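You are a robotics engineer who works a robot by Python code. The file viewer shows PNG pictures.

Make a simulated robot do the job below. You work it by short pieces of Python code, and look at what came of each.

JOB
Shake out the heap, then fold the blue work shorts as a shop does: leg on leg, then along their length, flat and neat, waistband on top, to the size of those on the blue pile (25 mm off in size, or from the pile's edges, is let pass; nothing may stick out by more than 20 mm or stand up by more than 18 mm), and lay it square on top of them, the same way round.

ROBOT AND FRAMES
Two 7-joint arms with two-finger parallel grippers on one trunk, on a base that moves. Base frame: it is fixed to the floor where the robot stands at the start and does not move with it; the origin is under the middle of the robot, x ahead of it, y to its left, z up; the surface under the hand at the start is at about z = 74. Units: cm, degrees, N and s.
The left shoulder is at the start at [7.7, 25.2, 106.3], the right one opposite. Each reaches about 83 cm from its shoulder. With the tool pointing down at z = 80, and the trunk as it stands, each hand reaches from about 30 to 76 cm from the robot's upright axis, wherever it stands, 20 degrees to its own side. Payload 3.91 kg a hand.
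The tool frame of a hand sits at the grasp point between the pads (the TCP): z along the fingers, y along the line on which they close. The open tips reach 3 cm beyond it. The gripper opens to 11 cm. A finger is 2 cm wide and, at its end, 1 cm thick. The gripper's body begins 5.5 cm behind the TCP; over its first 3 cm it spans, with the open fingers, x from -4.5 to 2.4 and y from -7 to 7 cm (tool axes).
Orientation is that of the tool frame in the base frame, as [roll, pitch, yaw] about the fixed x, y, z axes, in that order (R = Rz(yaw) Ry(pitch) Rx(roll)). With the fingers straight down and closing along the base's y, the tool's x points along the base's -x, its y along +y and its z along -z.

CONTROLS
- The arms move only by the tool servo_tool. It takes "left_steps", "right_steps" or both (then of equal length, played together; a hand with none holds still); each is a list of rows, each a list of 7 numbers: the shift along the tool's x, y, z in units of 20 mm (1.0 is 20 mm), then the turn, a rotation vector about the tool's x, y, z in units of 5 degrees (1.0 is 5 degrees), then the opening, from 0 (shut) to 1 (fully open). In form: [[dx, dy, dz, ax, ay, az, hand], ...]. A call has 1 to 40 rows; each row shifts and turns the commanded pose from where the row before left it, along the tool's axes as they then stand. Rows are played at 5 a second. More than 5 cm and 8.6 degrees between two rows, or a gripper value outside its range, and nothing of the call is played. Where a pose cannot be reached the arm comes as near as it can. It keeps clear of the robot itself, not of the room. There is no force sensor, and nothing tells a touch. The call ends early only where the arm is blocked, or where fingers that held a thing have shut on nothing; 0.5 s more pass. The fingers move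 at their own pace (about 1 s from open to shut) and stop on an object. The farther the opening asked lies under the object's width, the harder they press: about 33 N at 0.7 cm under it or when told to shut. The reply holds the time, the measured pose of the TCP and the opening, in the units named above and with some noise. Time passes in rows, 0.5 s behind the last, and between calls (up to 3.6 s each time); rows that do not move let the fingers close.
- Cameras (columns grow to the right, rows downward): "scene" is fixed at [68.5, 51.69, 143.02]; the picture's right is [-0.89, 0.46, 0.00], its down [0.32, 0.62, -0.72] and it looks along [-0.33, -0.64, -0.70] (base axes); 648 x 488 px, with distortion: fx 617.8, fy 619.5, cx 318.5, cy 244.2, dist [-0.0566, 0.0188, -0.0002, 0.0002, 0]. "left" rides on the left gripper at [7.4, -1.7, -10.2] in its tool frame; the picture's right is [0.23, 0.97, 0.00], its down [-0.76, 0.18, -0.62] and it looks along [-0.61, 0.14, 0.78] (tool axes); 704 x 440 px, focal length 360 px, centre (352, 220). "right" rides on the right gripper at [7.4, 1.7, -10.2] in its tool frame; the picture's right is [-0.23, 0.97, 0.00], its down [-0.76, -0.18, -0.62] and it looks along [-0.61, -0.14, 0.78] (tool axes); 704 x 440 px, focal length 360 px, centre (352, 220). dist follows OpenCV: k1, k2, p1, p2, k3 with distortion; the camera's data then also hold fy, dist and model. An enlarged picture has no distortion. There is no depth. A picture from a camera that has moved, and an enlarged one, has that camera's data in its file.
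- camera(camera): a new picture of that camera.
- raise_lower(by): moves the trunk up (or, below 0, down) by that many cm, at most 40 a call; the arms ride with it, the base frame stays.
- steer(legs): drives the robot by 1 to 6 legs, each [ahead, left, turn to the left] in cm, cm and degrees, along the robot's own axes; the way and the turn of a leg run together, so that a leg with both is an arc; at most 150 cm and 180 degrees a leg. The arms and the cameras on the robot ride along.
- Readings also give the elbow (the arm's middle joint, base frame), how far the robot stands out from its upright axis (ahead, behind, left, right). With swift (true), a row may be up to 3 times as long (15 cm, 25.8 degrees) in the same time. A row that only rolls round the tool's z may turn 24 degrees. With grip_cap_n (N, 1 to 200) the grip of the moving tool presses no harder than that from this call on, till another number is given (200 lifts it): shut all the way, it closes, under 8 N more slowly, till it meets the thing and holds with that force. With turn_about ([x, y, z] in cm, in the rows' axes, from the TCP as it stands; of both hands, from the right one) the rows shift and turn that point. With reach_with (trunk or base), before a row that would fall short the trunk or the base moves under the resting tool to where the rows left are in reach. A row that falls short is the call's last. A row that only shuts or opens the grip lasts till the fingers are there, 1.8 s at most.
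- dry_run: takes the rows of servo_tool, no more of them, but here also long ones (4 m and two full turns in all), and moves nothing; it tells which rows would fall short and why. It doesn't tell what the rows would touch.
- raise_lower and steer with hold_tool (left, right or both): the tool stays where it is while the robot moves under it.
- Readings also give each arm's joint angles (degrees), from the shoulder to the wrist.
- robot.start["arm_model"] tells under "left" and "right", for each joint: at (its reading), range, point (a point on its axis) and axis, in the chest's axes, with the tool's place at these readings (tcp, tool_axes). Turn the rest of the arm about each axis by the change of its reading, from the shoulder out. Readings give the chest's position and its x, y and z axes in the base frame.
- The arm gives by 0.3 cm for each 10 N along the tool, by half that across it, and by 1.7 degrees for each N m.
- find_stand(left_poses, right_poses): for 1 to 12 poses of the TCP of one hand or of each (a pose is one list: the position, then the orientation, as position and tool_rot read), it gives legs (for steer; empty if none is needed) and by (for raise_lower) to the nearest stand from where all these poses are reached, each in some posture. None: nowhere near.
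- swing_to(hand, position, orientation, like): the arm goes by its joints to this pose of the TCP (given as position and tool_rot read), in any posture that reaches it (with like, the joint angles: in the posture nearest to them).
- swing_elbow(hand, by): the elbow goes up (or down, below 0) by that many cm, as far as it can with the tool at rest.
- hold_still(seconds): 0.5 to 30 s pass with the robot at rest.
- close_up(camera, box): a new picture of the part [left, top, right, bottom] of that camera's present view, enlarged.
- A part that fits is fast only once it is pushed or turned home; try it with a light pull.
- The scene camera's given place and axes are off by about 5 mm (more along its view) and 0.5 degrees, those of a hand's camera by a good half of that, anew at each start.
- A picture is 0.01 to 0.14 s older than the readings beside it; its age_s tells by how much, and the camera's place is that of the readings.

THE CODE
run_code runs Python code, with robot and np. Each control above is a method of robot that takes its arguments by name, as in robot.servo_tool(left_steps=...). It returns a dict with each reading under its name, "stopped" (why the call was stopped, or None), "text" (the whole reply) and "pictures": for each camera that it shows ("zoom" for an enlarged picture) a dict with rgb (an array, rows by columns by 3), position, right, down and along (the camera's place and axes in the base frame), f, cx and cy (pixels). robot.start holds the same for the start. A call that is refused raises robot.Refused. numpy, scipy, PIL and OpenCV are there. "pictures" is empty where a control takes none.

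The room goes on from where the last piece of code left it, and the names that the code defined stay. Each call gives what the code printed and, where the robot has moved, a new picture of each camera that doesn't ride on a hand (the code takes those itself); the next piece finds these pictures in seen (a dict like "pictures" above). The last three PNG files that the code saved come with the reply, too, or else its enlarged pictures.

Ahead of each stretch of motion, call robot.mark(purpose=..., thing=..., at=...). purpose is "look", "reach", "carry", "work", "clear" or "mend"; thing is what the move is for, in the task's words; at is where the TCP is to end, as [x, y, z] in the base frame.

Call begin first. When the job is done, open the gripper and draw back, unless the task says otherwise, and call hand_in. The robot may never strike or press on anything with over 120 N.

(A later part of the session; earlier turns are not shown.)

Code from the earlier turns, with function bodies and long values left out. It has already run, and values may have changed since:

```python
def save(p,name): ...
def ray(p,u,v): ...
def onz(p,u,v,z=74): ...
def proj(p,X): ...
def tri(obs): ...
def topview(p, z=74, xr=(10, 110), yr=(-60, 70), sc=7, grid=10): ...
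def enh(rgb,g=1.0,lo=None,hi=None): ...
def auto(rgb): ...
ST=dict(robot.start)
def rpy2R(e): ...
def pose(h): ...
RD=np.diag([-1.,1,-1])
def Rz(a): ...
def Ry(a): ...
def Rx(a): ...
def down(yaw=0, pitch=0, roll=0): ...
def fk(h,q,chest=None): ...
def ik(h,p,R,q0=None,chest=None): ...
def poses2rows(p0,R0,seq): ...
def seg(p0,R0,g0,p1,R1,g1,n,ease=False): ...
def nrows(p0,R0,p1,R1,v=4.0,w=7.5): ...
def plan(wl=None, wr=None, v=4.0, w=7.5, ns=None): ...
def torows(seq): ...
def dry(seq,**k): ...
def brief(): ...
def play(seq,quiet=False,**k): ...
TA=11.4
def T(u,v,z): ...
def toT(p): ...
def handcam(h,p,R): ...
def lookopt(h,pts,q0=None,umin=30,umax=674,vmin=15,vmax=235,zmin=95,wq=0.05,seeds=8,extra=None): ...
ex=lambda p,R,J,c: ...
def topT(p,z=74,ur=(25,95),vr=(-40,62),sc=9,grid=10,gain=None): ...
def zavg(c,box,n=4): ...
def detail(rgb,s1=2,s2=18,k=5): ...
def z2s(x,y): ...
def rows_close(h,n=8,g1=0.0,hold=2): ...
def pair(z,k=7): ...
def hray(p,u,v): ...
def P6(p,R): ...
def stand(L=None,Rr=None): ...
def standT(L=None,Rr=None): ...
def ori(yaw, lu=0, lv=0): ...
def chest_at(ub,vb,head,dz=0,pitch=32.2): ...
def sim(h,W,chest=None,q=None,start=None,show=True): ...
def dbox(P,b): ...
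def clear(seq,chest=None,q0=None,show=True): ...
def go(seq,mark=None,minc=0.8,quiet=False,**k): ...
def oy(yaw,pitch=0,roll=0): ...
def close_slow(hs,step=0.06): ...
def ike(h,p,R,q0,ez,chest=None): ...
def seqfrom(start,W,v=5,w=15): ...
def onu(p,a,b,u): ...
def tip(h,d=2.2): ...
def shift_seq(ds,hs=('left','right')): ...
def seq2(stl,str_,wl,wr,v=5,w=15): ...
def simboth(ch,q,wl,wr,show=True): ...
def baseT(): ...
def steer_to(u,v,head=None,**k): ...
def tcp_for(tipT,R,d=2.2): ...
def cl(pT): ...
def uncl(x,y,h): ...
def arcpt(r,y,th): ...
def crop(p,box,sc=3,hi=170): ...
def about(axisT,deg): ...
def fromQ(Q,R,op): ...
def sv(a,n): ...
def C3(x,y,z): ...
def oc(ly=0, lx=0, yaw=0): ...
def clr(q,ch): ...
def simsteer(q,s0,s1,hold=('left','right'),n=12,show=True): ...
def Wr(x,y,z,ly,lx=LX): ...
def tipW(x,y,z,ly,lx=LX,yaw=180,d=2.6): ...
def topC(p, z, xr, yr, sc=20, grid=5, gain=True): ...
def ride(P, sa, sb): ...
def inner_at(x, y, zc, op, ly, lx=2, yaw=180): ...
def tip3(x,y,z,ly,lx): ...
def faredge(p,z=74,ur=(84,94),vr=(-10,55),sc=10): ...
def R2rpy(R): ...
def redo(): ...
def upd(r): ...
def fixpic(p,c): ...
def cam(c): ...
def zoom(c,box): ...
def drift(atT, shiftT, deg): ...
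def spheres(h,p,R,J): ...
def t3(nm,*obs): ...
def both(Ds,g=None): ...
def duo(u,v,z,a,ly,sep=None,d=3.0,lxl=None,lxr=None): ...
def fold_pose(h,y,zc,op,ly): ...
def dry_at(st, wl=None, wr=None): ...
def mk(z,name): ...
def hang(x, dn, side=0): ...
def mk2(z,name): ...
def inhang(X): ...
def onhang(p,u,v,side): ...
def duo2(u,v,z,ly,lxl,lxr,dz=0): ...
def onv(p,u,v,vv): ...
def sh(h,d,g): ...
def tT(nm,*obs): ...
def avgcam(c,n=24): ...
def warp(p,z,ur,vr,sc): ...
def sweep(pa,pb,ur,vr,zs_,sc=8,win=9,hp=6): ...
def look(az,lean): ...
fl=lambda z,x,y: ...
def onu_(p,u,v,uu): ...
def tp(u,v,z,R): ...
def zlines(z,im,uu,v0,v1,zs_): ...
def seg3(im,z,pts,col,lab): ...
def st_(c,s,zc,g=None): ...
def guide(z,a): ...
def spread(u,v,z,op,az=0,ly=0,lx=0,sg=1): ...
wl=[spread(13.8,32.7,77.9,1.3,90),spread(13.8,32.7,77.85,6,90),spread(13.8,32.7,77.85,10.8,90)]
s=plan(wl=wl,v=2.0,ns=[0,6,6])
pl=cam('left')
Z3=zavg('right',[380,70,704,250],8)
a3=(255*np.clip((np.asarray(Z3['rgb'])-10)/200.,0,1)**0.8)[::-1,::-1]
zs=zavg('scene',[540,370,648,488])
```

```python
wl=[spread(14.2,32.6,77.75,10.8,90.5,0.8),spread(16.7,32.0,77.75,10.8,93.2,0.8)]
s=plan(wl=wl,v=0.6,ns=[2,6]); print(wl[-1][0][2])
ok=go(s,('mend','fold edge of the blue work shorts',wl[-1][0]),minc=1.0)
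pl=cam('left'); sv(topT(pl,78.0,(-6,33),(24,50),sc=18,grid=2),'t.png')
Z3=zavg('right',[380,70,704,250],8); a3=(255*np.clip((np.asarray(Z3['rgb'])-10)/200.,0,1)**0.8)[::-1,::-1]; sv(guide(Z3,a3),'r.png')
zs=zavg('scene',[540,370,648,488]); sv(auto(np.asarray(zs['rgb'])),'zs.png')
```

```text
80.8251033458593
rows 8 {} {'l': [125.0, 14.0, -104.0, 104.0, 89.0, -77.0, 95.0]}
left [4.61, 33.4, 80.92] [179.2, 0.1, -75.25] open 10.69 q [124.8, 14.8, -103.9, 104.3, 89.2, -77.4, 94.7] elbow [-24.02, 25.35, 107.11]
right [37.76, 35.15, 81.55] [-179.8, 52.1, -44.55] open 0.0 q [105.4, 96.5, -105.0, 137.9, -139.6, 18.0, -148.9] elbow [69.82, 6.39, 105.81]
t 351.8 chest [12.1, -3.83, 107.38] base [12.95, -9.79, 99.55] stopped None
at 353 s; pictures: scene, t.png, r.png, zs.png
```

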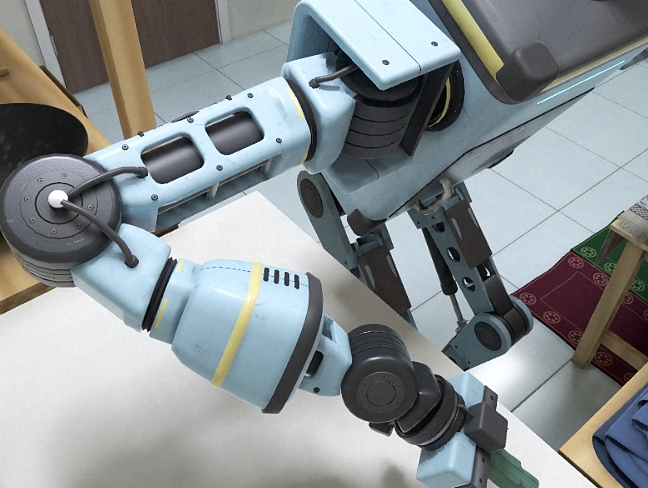

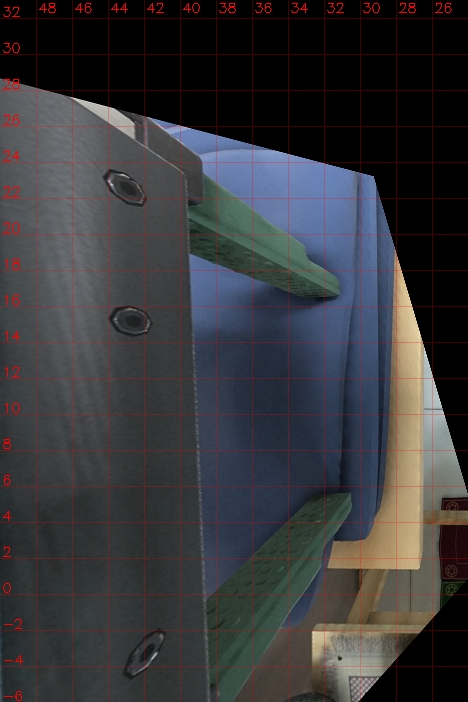

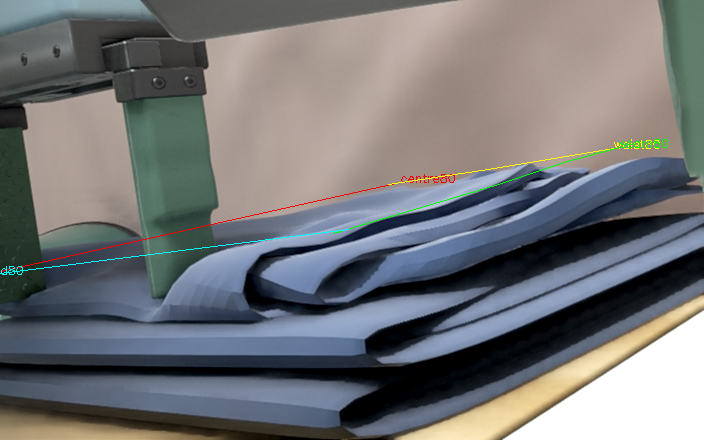

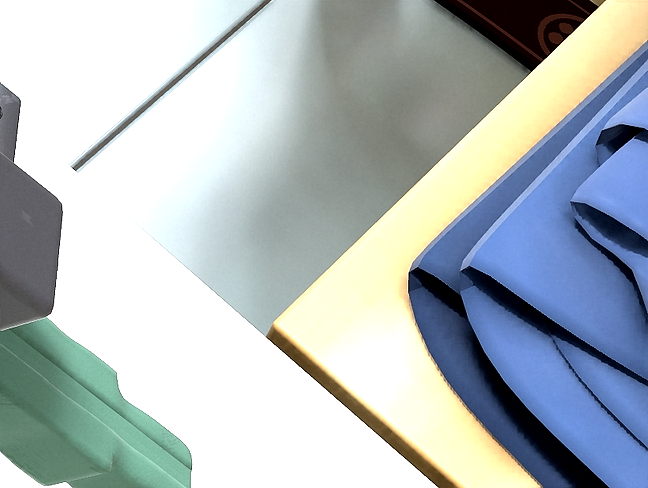

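```python
FING=True
vl=(T(14,34,104),ori(90,0,-8))
p0,R0=pose('left')
s=plan(wl=[(p0+[0,0,4],None,None),(*vl,1.0)],v=3.5,w=8)
FING=False
ok=go(s,('mend','blue work shorts',vl[0]),minc=1.0)
pl=cam('left'); sv(255*np.clip((np.asarray(pl['rgb'])-10)/200.,0,1),'l.png')
ZL=zavg('left',[150,0,560,290],8)
sv(topT(ZL,78.3,(-6,36),(25,61),sc=17,grid=2),'t.png')
Z3=zavg('right',[380,70,704,250],8); a3=(255*np.clip((np.asarray(Z3['rgb'])-10)/200.,0,1)**0.8)[::-1,::-1]; sv(guide(Z3,a3),'r.png'); print(toT(ZL['position']))
```

```text
rows 8 {} {'l': [141.0, 9.0, -86.0, 84.0, 116.0, -100.0, 80.0]}
left [7.18, 36.14, 103.67] [179.9, -8.2, -78.35] open 10.76 q [141.6, 8.7, -87.2, 83.6, 116.7, -99.2, 80.1] elbow [-20.18, 24.49, 117.5]
right [37.76, 35.21, 81.5] [-179.8, 52.1, -44.65] open 0.0 q [105.4, 96.6, -104.9, 138.0, -139.4, 18.0, -149.0] elbow [69.79, 6.31, 105.81]
t 358.3 chest [12.1, -3.76, 107.33] base [12.95, -9.79, 99.55] stopped None
[ 15.9   28.18 114.84]
at 358 s; pictures: scene, l.png, t.png, r.png
```

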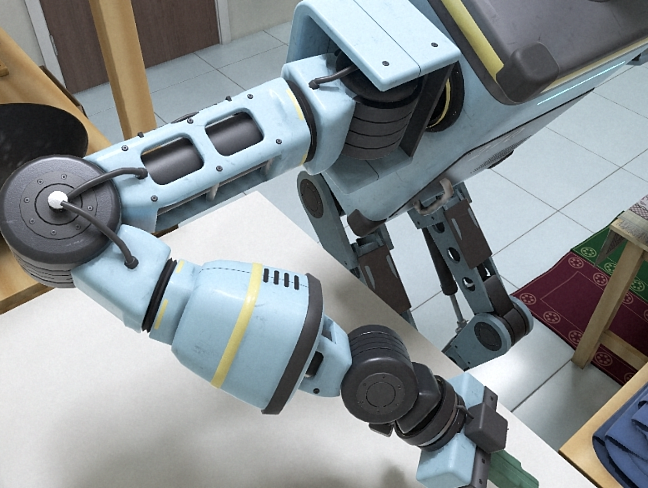

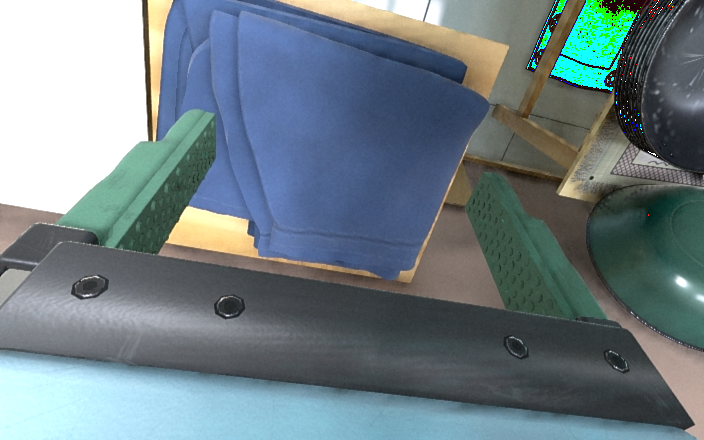

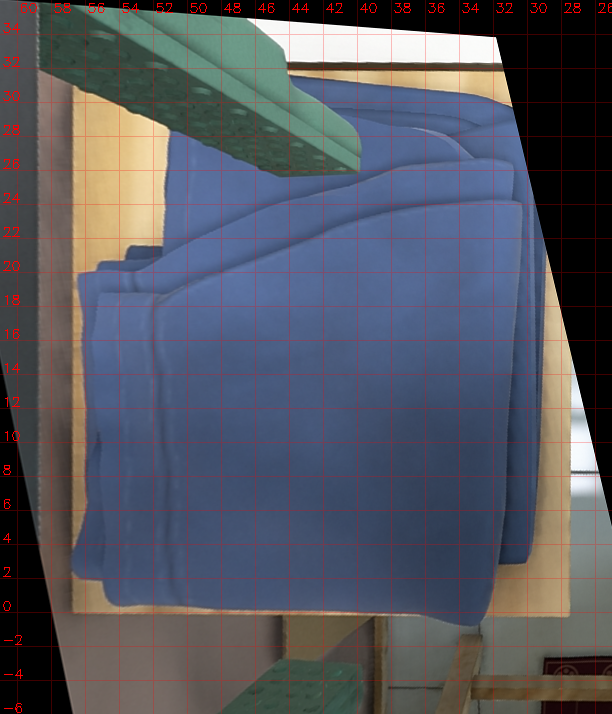

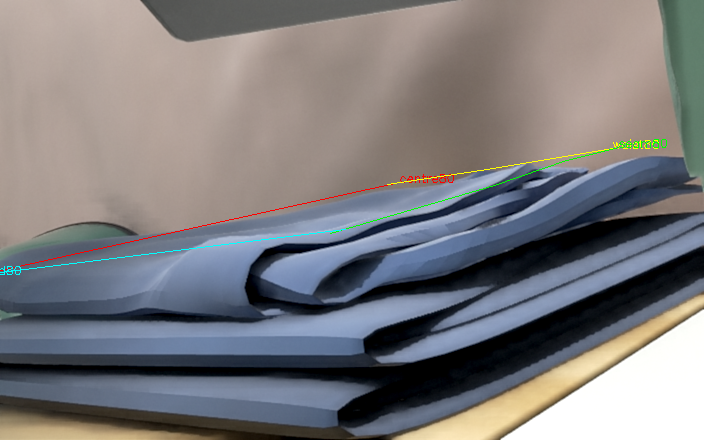

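```python
FING=True
def peg(u,v,z,op,ly,lx=-5,az=-3): return spread(u,v,z,op,az,ly,lx,-1)
vl=(T(5,35,106),ori(90,4,-8))
hov=peg(21.3,34.2,82,5.3,9.5)
s=plan(wl=[(T(7,35,105.5),ori(90,3,-8),1.0),(*vl,1.0)],wr=[(*tp(33,31,86,look(60,20)),0.3),hov],v=3.5,w=8)
ok=go(s,('mend','fold edge of the blue work shorts',hov[0]),minc=1.0)
pl=cam('left'); sv(topT(pl,78.3,(-6,36),(25,61),sc=17,grid=2),'t.png')
pr=cam('right'); sv(255*np.clip(np.asarray(pr['rgb'])/200.,0,1)**0.8,'r.png'); sv(topT(pr,78.0,(14,34),(24,42),sc=26,grid=2),'t2.png'); print(toT(pl['position']),toT(pr['position']))
```

```text
rows 18 {'r:-err': (-2.8, 3), 'r:table': (5.9, 0), 'r:stand': (4.2, 17)} {'l': [142.0, 25.0, -84.0, 93.0, 118.0, -101.0, 75.0], 'r': [119.0, 34.0, -92.0, 123.0, -104.0, 83.0, 1.0]}
NOT RUN [] right hand would fall short: row 2, 3, 4, 5, 6, 7, 8, 9, 10, 11, 12, 13, 15 (row 2: joint 4 at its end (1 is at the shoulder); short by 0.6 cm and 3.0 degrees; another posture of the arm reaches the last pose; with reach_with the robot looks for a place from which the rows are in reach)
[ 15.9   28.18 114.84] [49.65 15.6  82.03]
at 358 s; pictures: scene, t.png, r.png, t2.png
```

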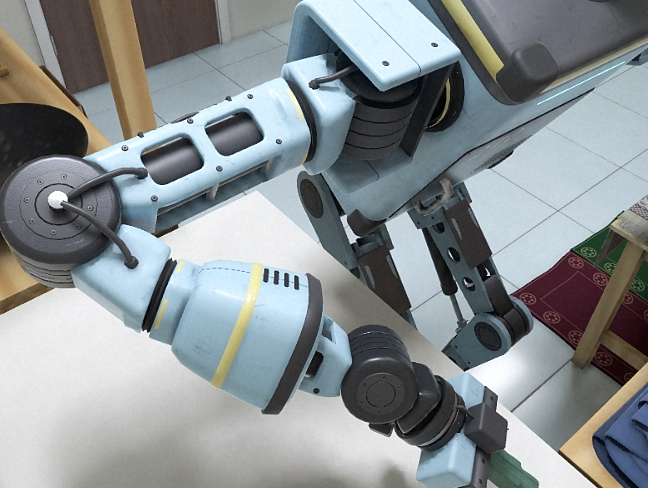

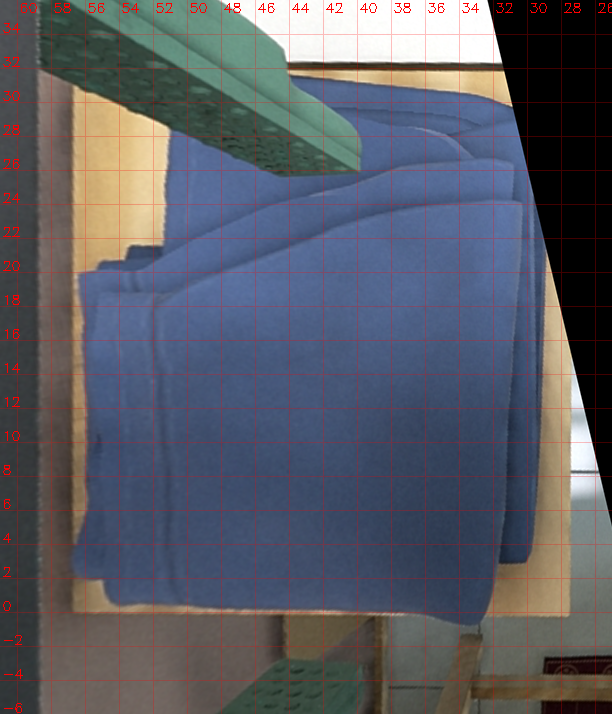

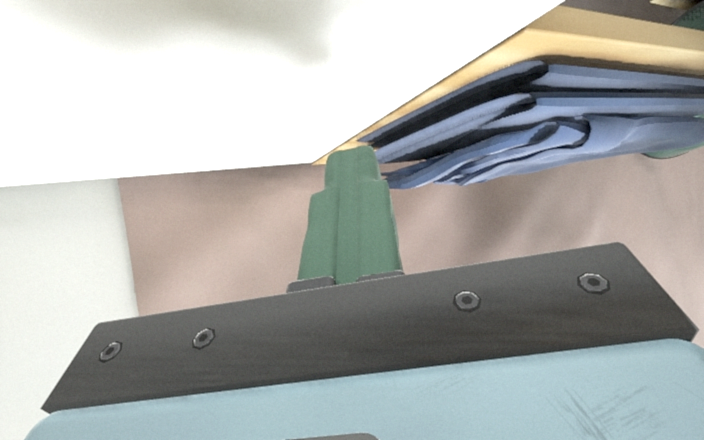

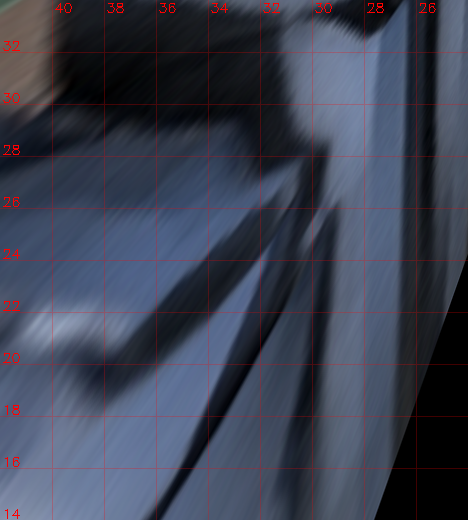

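```python
mid=(*tp(38,38,84,look(85,22)),0.25)
s=plan(wl=[(T(7,35,105.5),ori(90,3,-8),1.0),(*vl,1.0)],wr=[mid,hov],v=3.5,w=8)
ok=go(s,('mend','fold edge of the blue work shorts',hov[0]),minc=1.0)
pl=cam('left'); sv(topT(pl,78.3,(-6,36),(25,61),sc=17,grid=2),'t.png')
pr=cam('right'); sv(255*np.clip(np.asarray(pr['rgb'])/200.,0,1)**0.8,'r.png'); sv(topT(pr,78.0,(14,34),(24,42),sc=26,grid=2),'t2.png'); print(toT(pl['position']),toT(pr['position']))
```

```text
rows 19 {'r:table': (5.8, 0), 'r:stand': (4.2, 18)} {'l': [142.0, 25.0, -84.0, 93.0, 118.0, -101.0, 75.0], 'r': [111.0, 34.0, -84.0, 123.0, -107.0, 90.0, -1.0]}
left [-2.01, 35.34, 105.96] [-176.2, -8.0, -79.35] open 10.76 q [142.1, 24.3, -84.5, 92.7, 118.1, -101.0, 74.7] elbow [-28.65, 21.22, 117.19]
right [14.8, 34.56, 84.55] [170.4, -5.0, -170.55] open 5.35 q [113.5, 33.7, -86.2, 123.2, -106.2, 87.9, -0.7] elbow [47.67, 33.26, 101.9]
t 362.6 chest [12.08, -3.78, 107.27] base [12.95, -9.79, 99.55] stopped None
[  5.95  29.19 117.23] [14.99 31.15 95.59]
at 363 s; pictures: scene, t.png, r.png, t2.png
```

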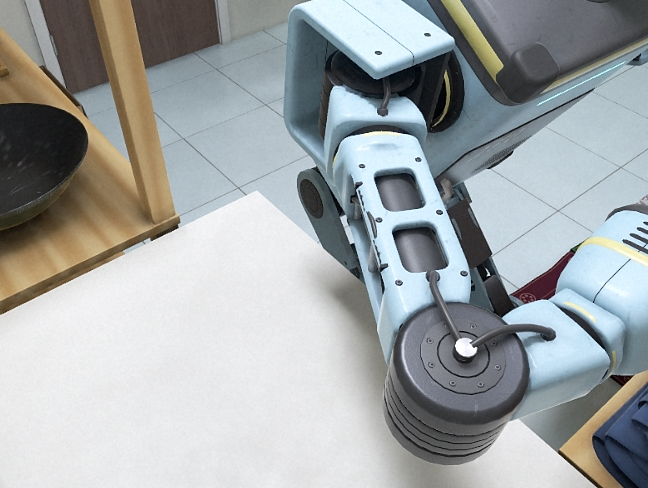

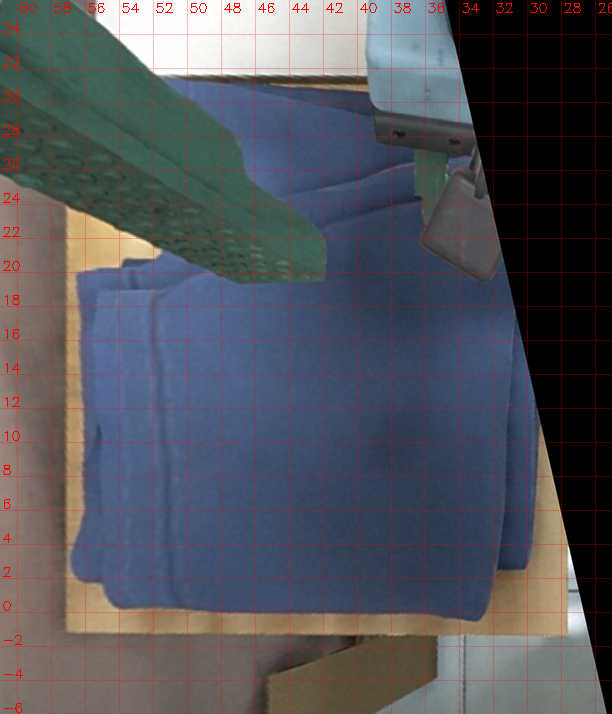

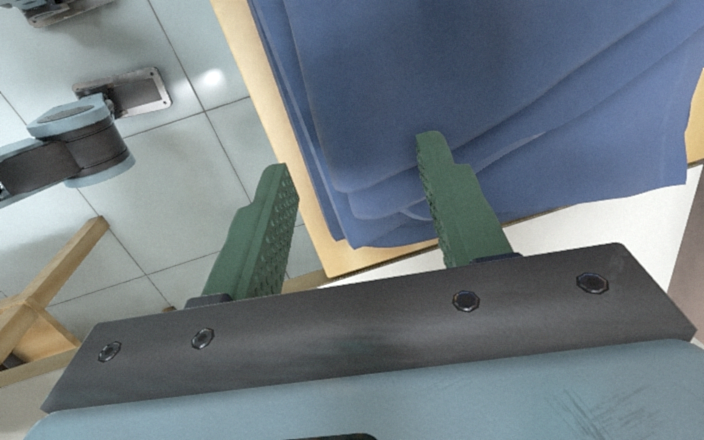

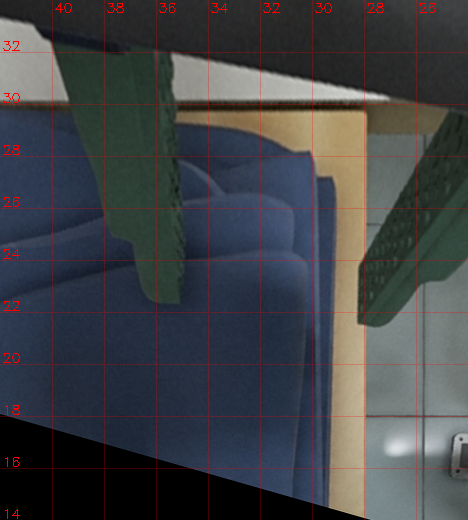

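```python
FING=False
wr=[peg(21.6,34.0,79.3,5.3,9.5),peg(21.6,34.0,77.95,5.3,9.5),peg(21.6,34.0,77.95,3.7,12),peg(21.6,34.0,77.95,2.2,15.5)]
s=plan(wr=wr,v=2.5,ns=[0,2,4,4]); print(wr[-1][0][2])
ok=go(s,('mend','fold edge of the blue work shorts',wr[-1][0]),minc=1.0)
pr=cam('right'); sv(255*np.clip(np.asarray(pr['rgb'])/200.,0,1)**0.8,'r.png')
zs=zavg('scene',[540,370,648,488]); sv(auto(np.asarray(zs['rgb'])),'zs.png')
```

```text
80.53592843153244
rows 12 {} {'r': [110.0, 34.0, -91.0, 123.0, -118.0, 84.0, 0.0]}
left [-2.0, 35.32, 105.97] [-176.2, -8.0, -79.35] open 10.76 q [142.1, 24.3, -84.5, 92.7, 118.1, -101.0, 74.7] elbow [-28.65, 21.22, 117.19]
right [15.08, 35.76, 80.52] [164.8, -4.7, -170.35] open 2.21 q [109.3, 34.4, -90.2, 123.3, -118.1, 84.7, 0.0] elbow [48.24, 32.71, 99.71]
t 365.3 chest [12.08, -3.81, 107.27] base [12.95, -9.79, 99.55] stopped None
at 365 s; pictures: scene, r.png, zs.png
```

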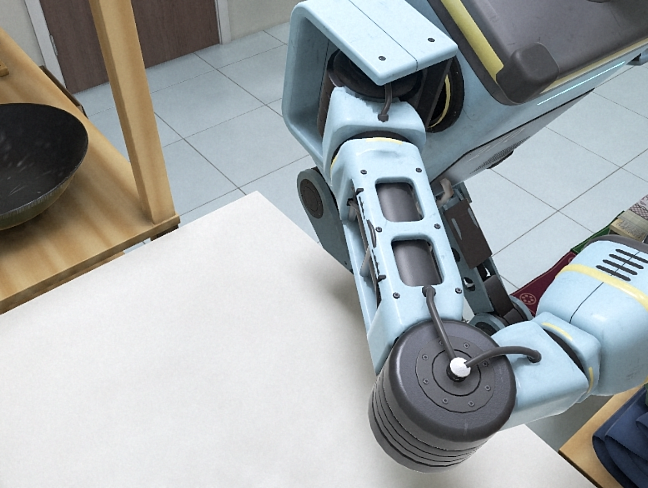

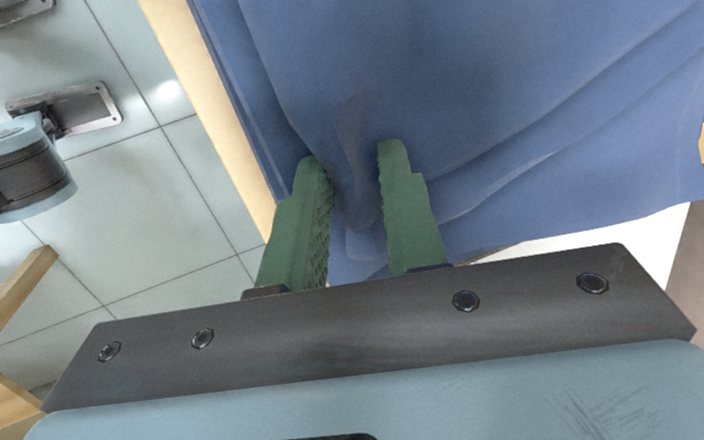

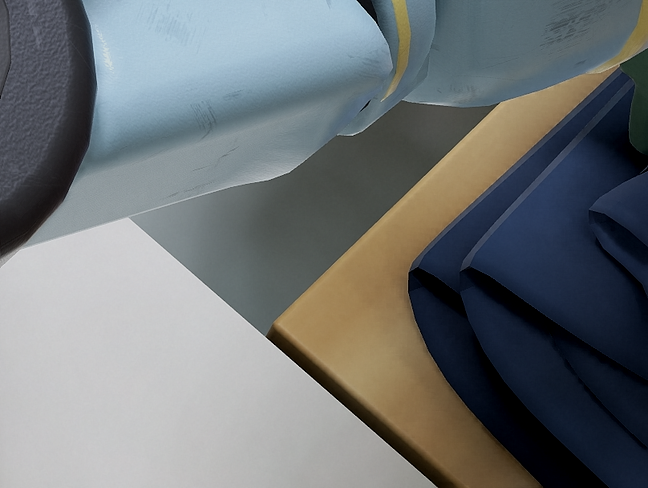

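```python
a=peg(21.6,33.7,77.95,1.1,16.5)
s=plan(wr=[(a[0],a[1],0.09),(a[0],a[1],0.0)],ns=[3,3])
ok=go(s,('mend','fold edge of the blue work shorts',a[0]),minc=1.0,quiet=True,grip_cap_n=18)
if ST['right_opening']>1.7: close_slow('right')
print(ST['right_opening'])
b1=peg(21.7,33.7,78.9,1.1,20); b2=peg(23.7,33.6,78.9,1.1,20,az=-1)
s=plan(wr=[(b1[0],b1[1],0.0),(b2[0],b2[1],0.0)],ns=[2,5])
ok=go(s,('mend','fold edge of the blue work shorts',b2[0]),minc=1.0)
ZL=zavg('left',[150,0,560,290],6); sv(topT(ZL,78.3,(-6,36),(25,61),sc=17,grid=2),'t.png')
pr=cam('right'); sv(255*np.clip(np.asarray(pr['rgb'])/200.,0,1)**0.8,'r.png')
```

```text
rows 6 {} {'r': [109.0, 35.0, -90.0, 124.0, -120.0, 85.0, 0.0]}
1.12
rows 7 {} {'r': [110.0, 39.0, -91.0, 128.0, -122.0, 84.0, -2.0]}
left [-2.01, 35.34, 105.96] [-176.2, -8.0, -79.35] open 10.76 q [142.1, 24.3, -84.5, 92.7, 118.1, -101.0, 74.7] elbow [-28.65, 21.22, 117.19]
right [17.17, 36.18, 81.35] [160.0, -5.1, -167.95] open 0.76 q [109.6, 39.5, -90.4, 128.1, -122.7, 83.3, -1.7] elbow [50.88, 31.62, 100.11]
t 368.6 chest [12.07, -3.79, 107.27] base [12.95, -9.79, 99.55] stopped None
at 369 s; pictures: scene, t.png, r.png
```

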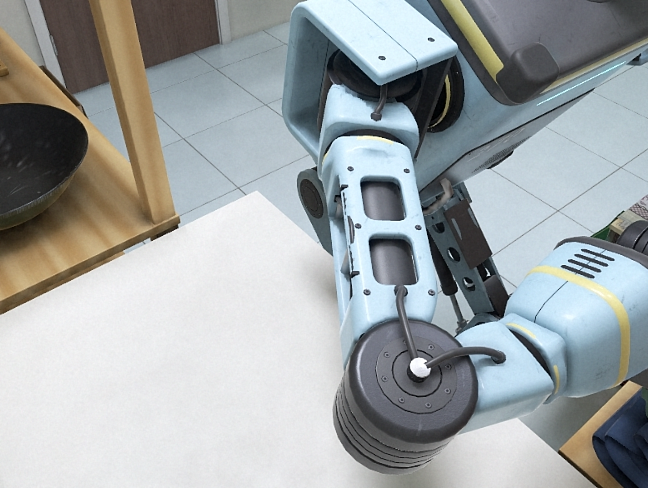

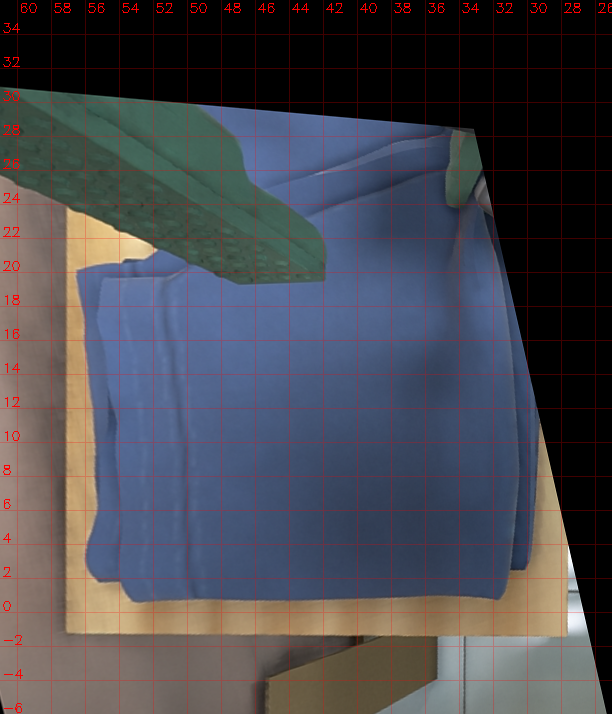

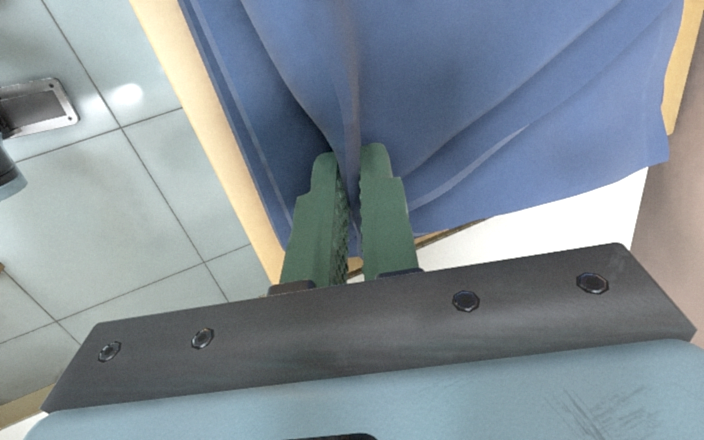

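```python
b3=peg(24.6,33.7,78.7,0.8,24,az=0)
s=plan(wr=[(b3[0],b3[1],0.0)],ns=[3])
ok=go(s,('mend','fold edge of the blue work shorts',b3[0]),minc=1.0,quiet=True)
ZL=zavg('left',[150,0,560,290],6); sv(topT(ZL,78.3,(-6,36),(25,61),sc=17,grid=2),'t0.png')
b4=peg(24.6,33.7,78.6,4.6,14,az=0); b5=peg(24.6,33.7,83,4.6,8,az=0)
s=plan(wr=[b4,b5],ns=[5,3])
if ok: ok=go(s,('clear','blue work shorts',b5[0]),minc=1.0,grip_cap_n=200)
ZL=zavg('left',[150,0,560,290],6); sv(topT(ZL,78.3,(-6,36),(25,61),sc=17,grid=2),'t.png')
pr=cam('right'); sv(255*np.clip(np.asarray(pr['rgb'])/200.,0,1)**0.8,'r.png')
```

```text
rows 3 {} {'r': [109.0, 42.0, -92.0, 131.0, -128.0, 83.0, -2.0]}
rows 8 {} {'r': [115.0, 40.0, -85.0, 125.0, -102.0, 87.0, -8.0]}
left [-2.01, 35.34, 105.96] [-176.2, -8.0, -79.35] open 10.76 q [142.2, 24.3, -84.5, 92.6, 118.1, -101.1, 74.7] elbow [-28.65, 21.22, 117.19]
right [18.34, 35.38, 85.65] [172.0, -4.7, -167.75] open 4.55 q [115.1, 40.2, -85.4, 124.6, -101.7, 87.2, -8.5] elbow [51.18, 32.0, 103.01]
t 372.7 chest [12.1, -3.77, 107.2] base [12.95, -9.79, 99.55] stopped None
at 373 s; pictures: scene, t0.png, t.png, r.png
```

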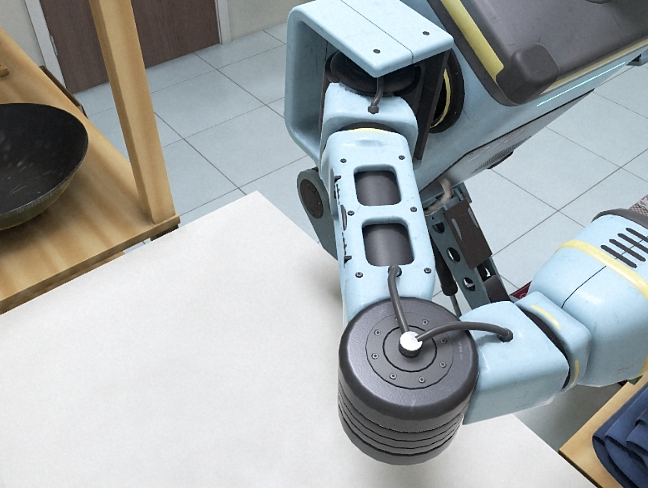

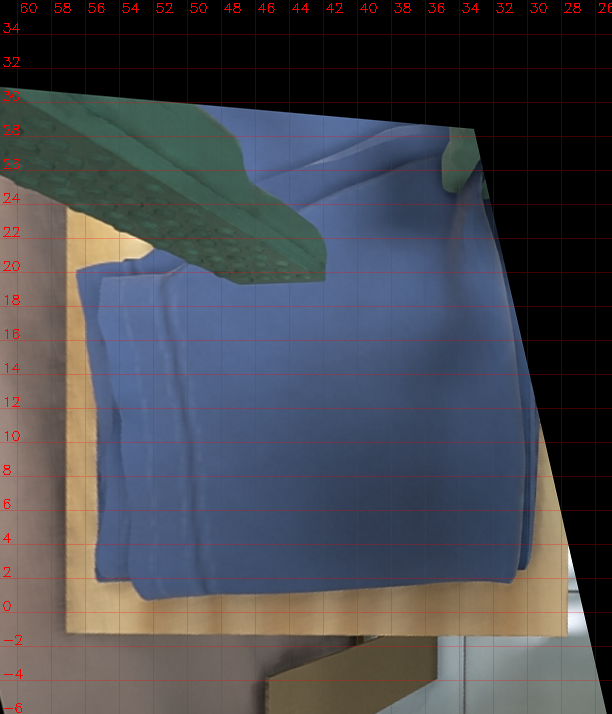

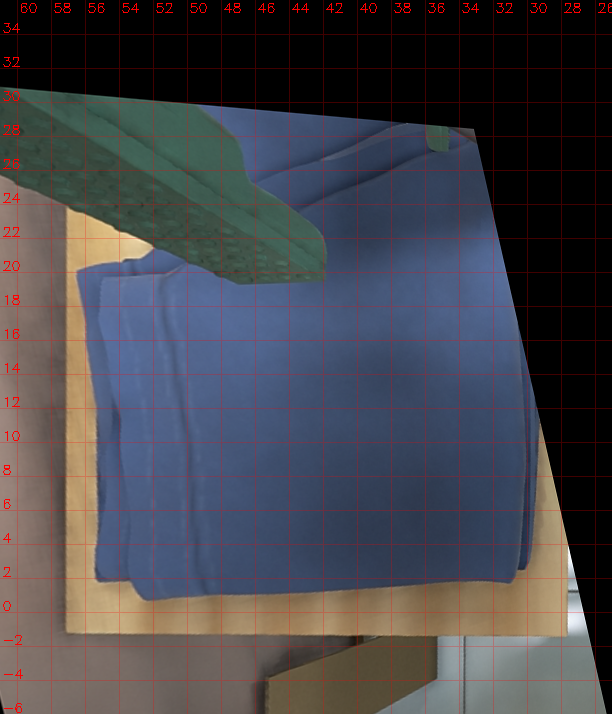

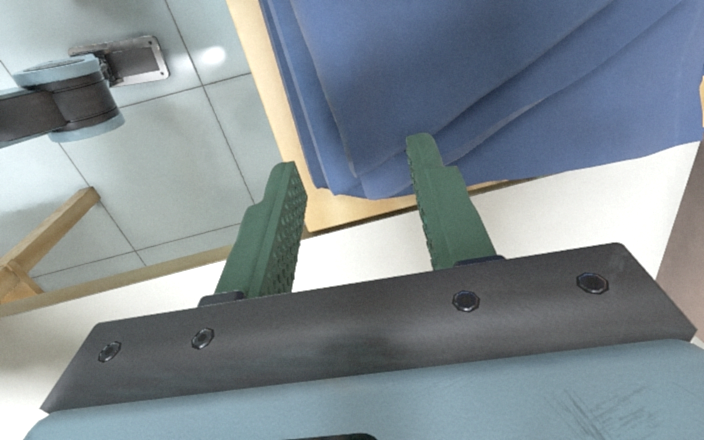

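```python
zs=zavg('scene',[540,370,648,488]); sv(auto(np.asarray(zs['rgb'])),'zs.png')
zr=zavg('right',[260,40,500,230],6); sv(255*np.clip((np.asarray(zr['rgb'])-20)/170.,0,1),'r.png')
sv(topT(pr,78.5,(16,34),(24,46),sc=26,grid=2),'t2.png'); print(toT(pr['position']))
```

```text
[18.54 31.22 96.63]
at 373 s; pictures: zs.png, r.png, t2.png
```

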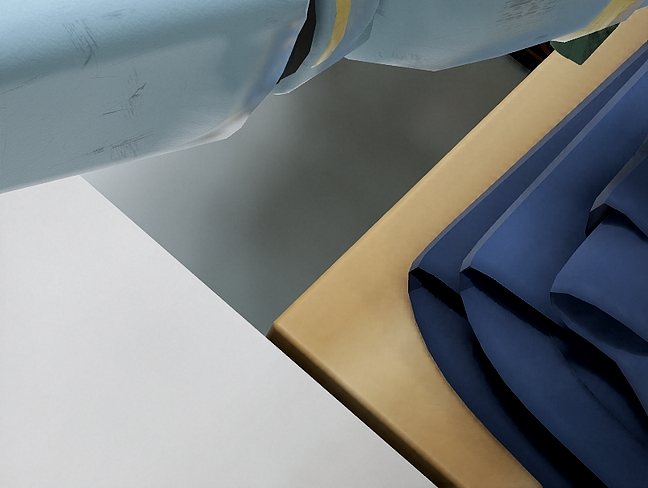

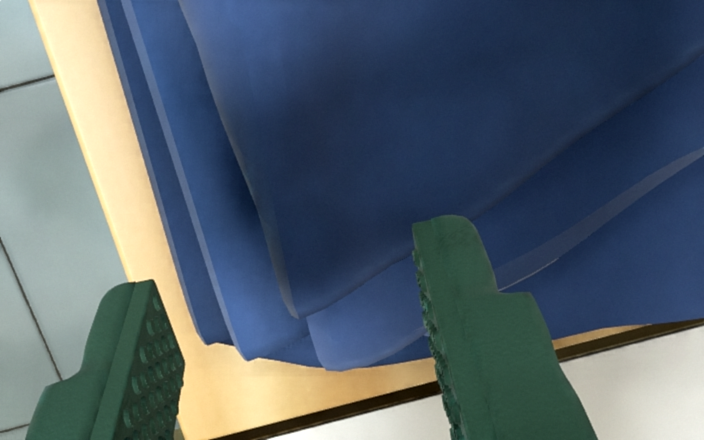

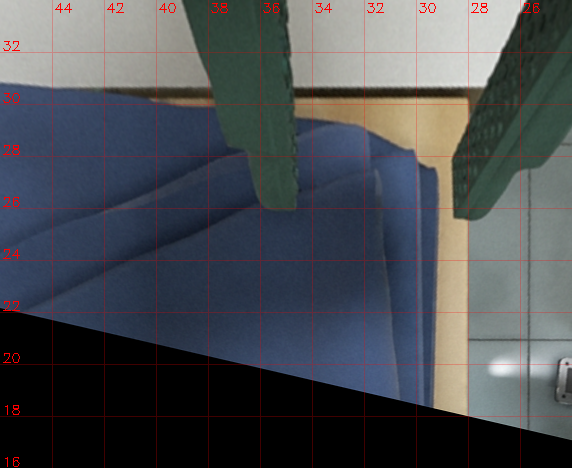

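```python
tT('outer end',(zs,590,212),(zr,297,318)); tT('inner end',(zs,552,292),(zr,330,370)); tT('pile corner',(zs,462,268),(zr,246,359))
def pat(u,v,z,op,az=90): 
    R=Rz(TA+az)@RD; return (T(u,v,z)-R[:,2]*3,R,op/11.0)
wr=[pat(24.3,32.6,82,2.6),pat(24.3,32.6,77.75,2.6),pat(24.3,32.6,77.75,2.6),pat(24.3,32.6,81.5,2.6)]
s=plan(wr=wr,v=2.0,w=8,ns=[0,0,2,0]); clear(s); dry(s)
```

```text
outer end [26.7 31.8 80.1] [0.21 0.21]
inner end [28.9 32.3 79. ] [0.25 0.25]
pile corner [28.9 30.2 77.3] [0.17 0.17]
rows 19 {} {'r': [118.0, 34.0, -90.0, 114.0, -94.0, 90.0, -102.0]}
every row is in reach
at 373 s; pictures: scene
```

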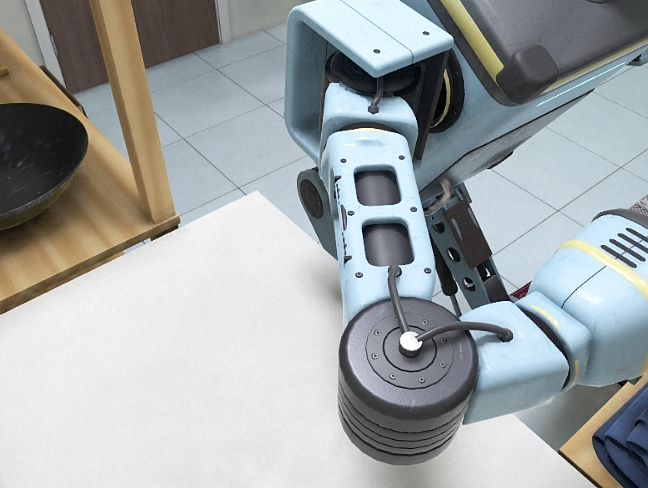

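```python
wr=[pat(24.0,32.3,82,2.6),pat(24.0,32.3,77.7,2.6),pat(24.0,32.3,77.7,2.6),pat(24.0,32.3,81.5,2.6)]
s=plan(wr=wr,v=2.0,w=8,ns=[0,0,2,0])
ok=go(s,('work','fold edge of the blue work shorts',wr[1][0]),minc=1.0,quiet=True)
lk2=(T(44,28,81.5),look(124,52))
s=plan(wr=[(*tp(37,35,83,look(105,25)),0.1),(*lk2,0.0)],v=3.5,w=8)
if ok: ok=go(s,('look','fold edge of the blue work shorts',lk2[0]),minc=1.0)
Z3=zavg('right',[370,70,704,250],8); a3=(255*np.clip((np.asarray(Z3['rgb'])-10)/200.,0,1)**0.8)[::-1,::-1]; sv(guide(Z3,a3),'r.png')
ZL=zavg('left',[100,0,560,290],6); sv(topT(ZL,78.3,(-6,36),(25,61),sc=17,grid=2),'t.png'); sv(255*np.clip(np.asarray(ZL['rgb'])/200.,0,1),'l.png')
```

```text
rows 19 {} {'r': [118.0, 34.0, -90.0, 115.0, -94.0, 90.0, -101.0]}
rows 9 {'r:table': (5.2, 8)} {'r': [104.0, 95.0, -102.0, 137.0, -137.0, 18.0, -150.0]}
left [-2.03, 35.36, 105.95] [-176.2, -8.0, -79.35] open 10.76 q [142.0, 24.3, -84.5, 92.7, 118.0, -100.9, 74.7] elbow [-28.75, 21.21, 117.2]
right [37.63, 36.27, 81.49] [179.7, 51.9, -44.65] open 0.0 q [99.4, 94.9, -98.0, 136.1, -136.2, 17.7, -150.9] elbow [69.7, 7.4, 105.81]
t 379.5 chest [12.09, -3.77, 107.36] base [12.95, -9.79, 99.55] stopped None
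at 380 s; pictures: scene, r.png, t.png, l.png
```

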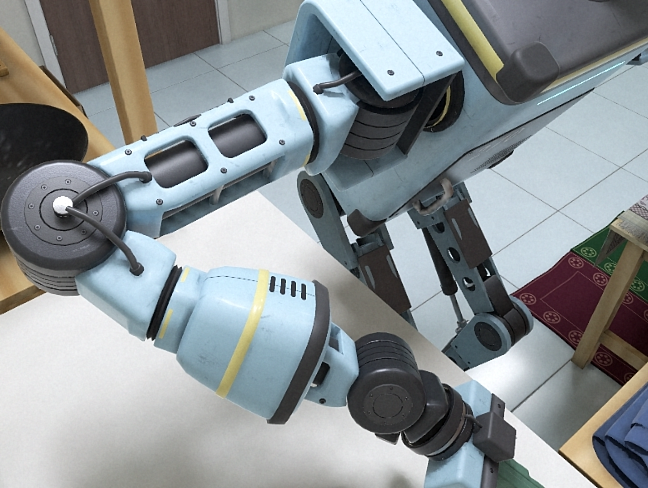

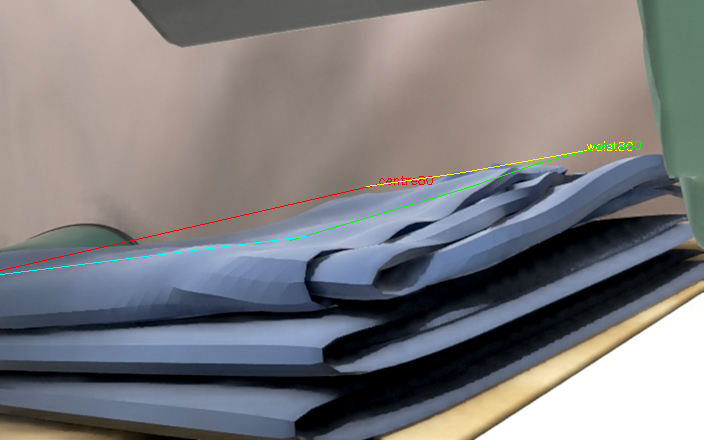

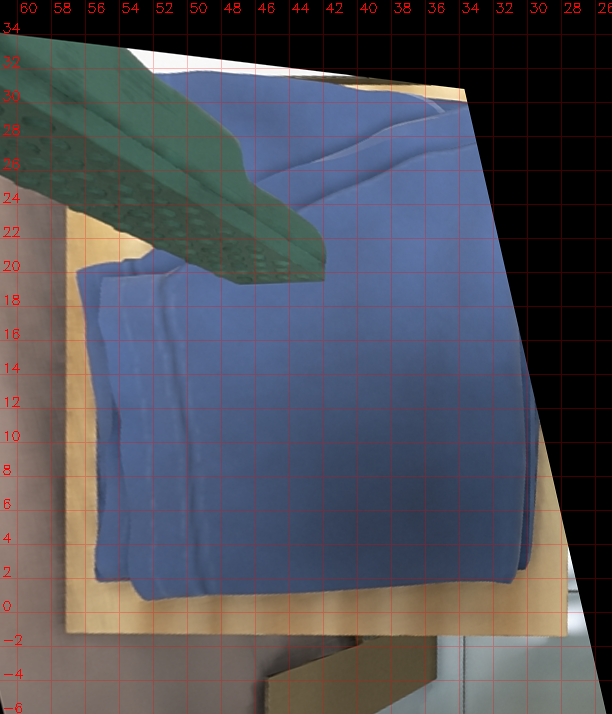

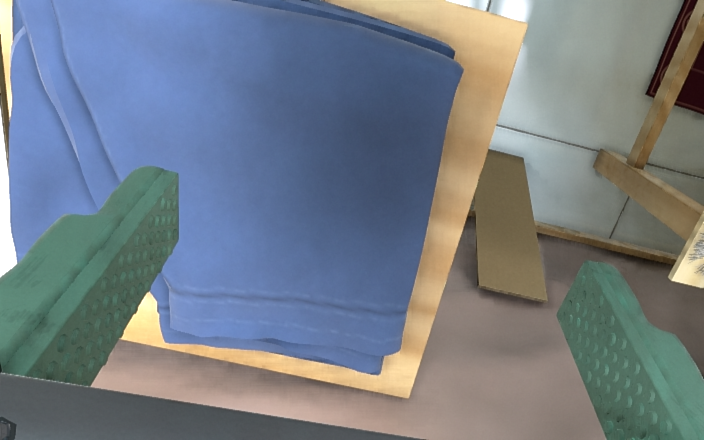

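```python
Z4=zavg('right',[540,90,704,190],8); a4=(255*np.clip((np.asarray(Z4['rgb'])-10)/200.,0,1)**0.8)[::-1,::-1]
im=np.ascontiguousarray(a4.astype(np.uint8))
for z in (78,79,80,81):
    seg3(im,Z4,[(1.8,32,z),(20,32,z)],(255,255,0),'%d'%z)
for u in (2,6,10,14,18):
    seg3(im,Z4,[(u,32,78),(u,32,81.5)],(255,0,0),'u%d'%u)
sv(im,'r.png')
```

```text
at 380 s; pictures: r.png
```

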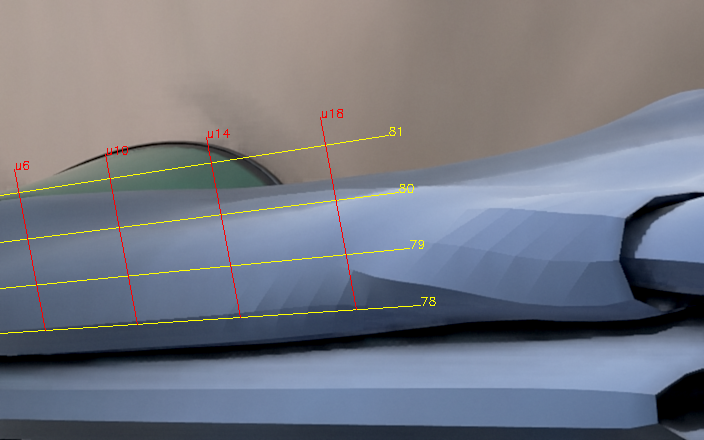

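```python
wl=[pat(5.3,31.7,83,3.4),pat(5.3,31.7,77.7,3.4)]
s=plan(wl=wl,v=3.5,w=8,ns=[0,4]); print(wl[-1][0][2])
ok=go(s,('work','fold edge of the blue work shorts',wl[-1][0]),minc=1.0)
def side(name):
    Z4=zavg('right',[540,90,704,190],8); a4=(255*np.clip((np.asarray(Z4['rgb'])-10)/200.,0,1)**0.8)[::-1,::-1]
    im=np.ascontiguousarray(a4.astype(np.uint8))
    for z in (78,79,80,81): seg3(im,Z4,[(1.8,32,z),(20,32,z)],(255,255,0),'%d'%z)
    for u in (2,6,10,14,18): seg3(im,Z4,[(u,32,80.5),(u,32,81.5)],(255,0,0),'u%d'%u)
    sv(im,name)
pl=cam('left'); sv(255*np.clip(np.asarray(pl['rgb'])/200.,0,1)**0.8,'l0.png')
wl=[pat(5.3,31.7,83,3.4)]
if ok: ok=go(plan(wl=wl,v=2.5),('work','fold edge of the blue work shorts',wl[-1][0]),minc=1.0,quiet=True)
side('r.png')
pl=cam('left'); sv(255*np.clip(np.asarray(pl['rgb'])/200.,0,1)**0.8,'l.png')
```

```text
80.7
rows 10 {} {'l': [123.0, 26.0, -102.0, 112.0, 86.0, -79.0, 89.0]}
left [-0.91, 32.05, 81.29] [180.0, 0.0, -78.65] open 3.43 q [123.8, 25.6, -102.3, 112.4, 86.9, -78.7, 89.0] elbow [-29.72, 22.82, 106.41]
right [37.64, 36.16, 81.49] [179.7, 52.0, -44.65] open 0.0 q [99.5, 94.9, -97.9, 136.3, -136.2, 17.8, -150.8] elbow [69.7, 7.4, 105.81]
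t 382.0 chest [12.16, -3.86, 107.26] base [12.95, -9.79, 99.55] stopped None
rows 2 {} {'l': [128.0, 27.0, -99.0, 113.0, 93.0, -82.0, 88.0]}
at 383 s; pictures: scene, l0.png, r.png, l.png
```

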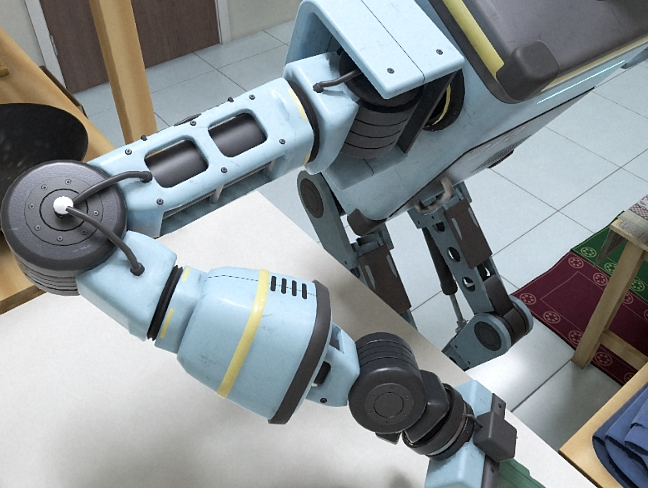

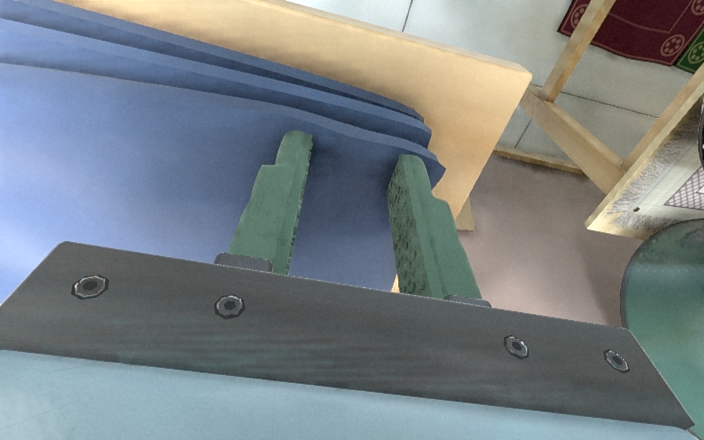

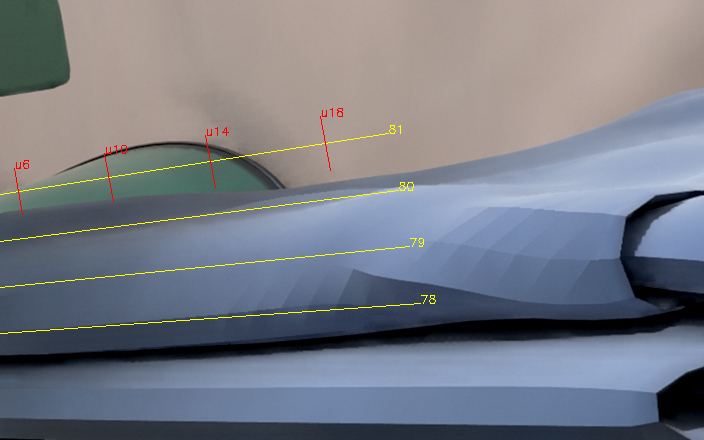

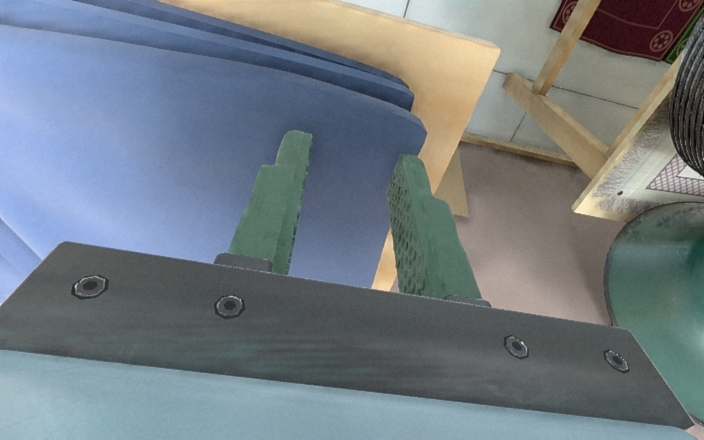

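```python
side('r.png')
sv(cam('left')['rgb'],'l.png')
sv(cam('scene')['rgb'],'s.png')
```

```text
at 383 s; pictures: r.png, l.png, s.png
```

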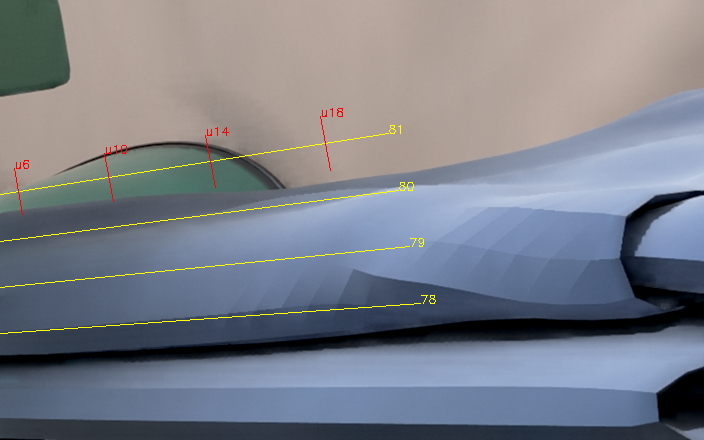

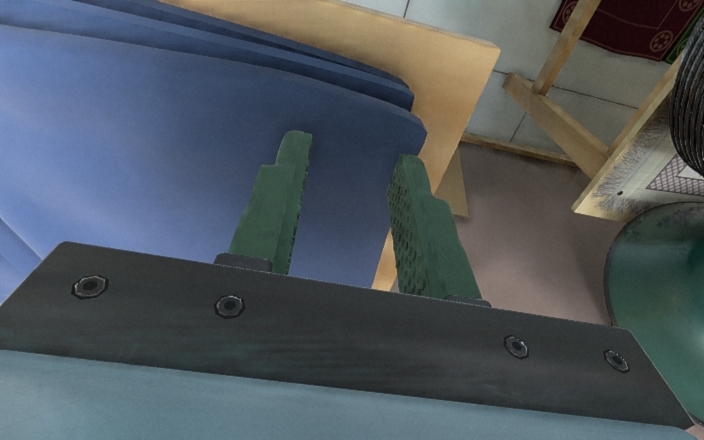

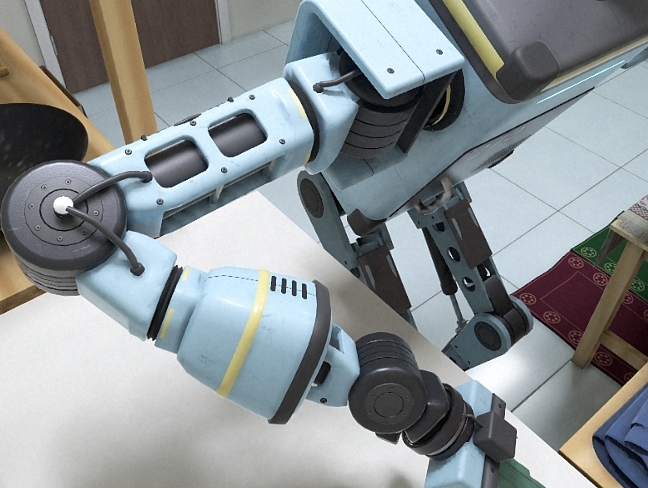

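```python
c=cam('right'); sv(auto(np.asarray(c['rgb']))[::-1,::-1],'rr.png')
Z4=zavg('right',[584,110,704,185],8); a4=(255*np.clip((np.asarray(Z4['rgb'])-10)/200.,0,1)**0.8)[::-1,::-1]
im=np.ascontiguousarray(a4.astype(np.uint8)); sv(im,'r.png')
print(toT(Z4['position']), toT(tip('left')))
```

```text
[49.77 16.67 82.  ] [ 5.24 31.7  83.22]
at 383 s; pictures: rr.png, r.png
```

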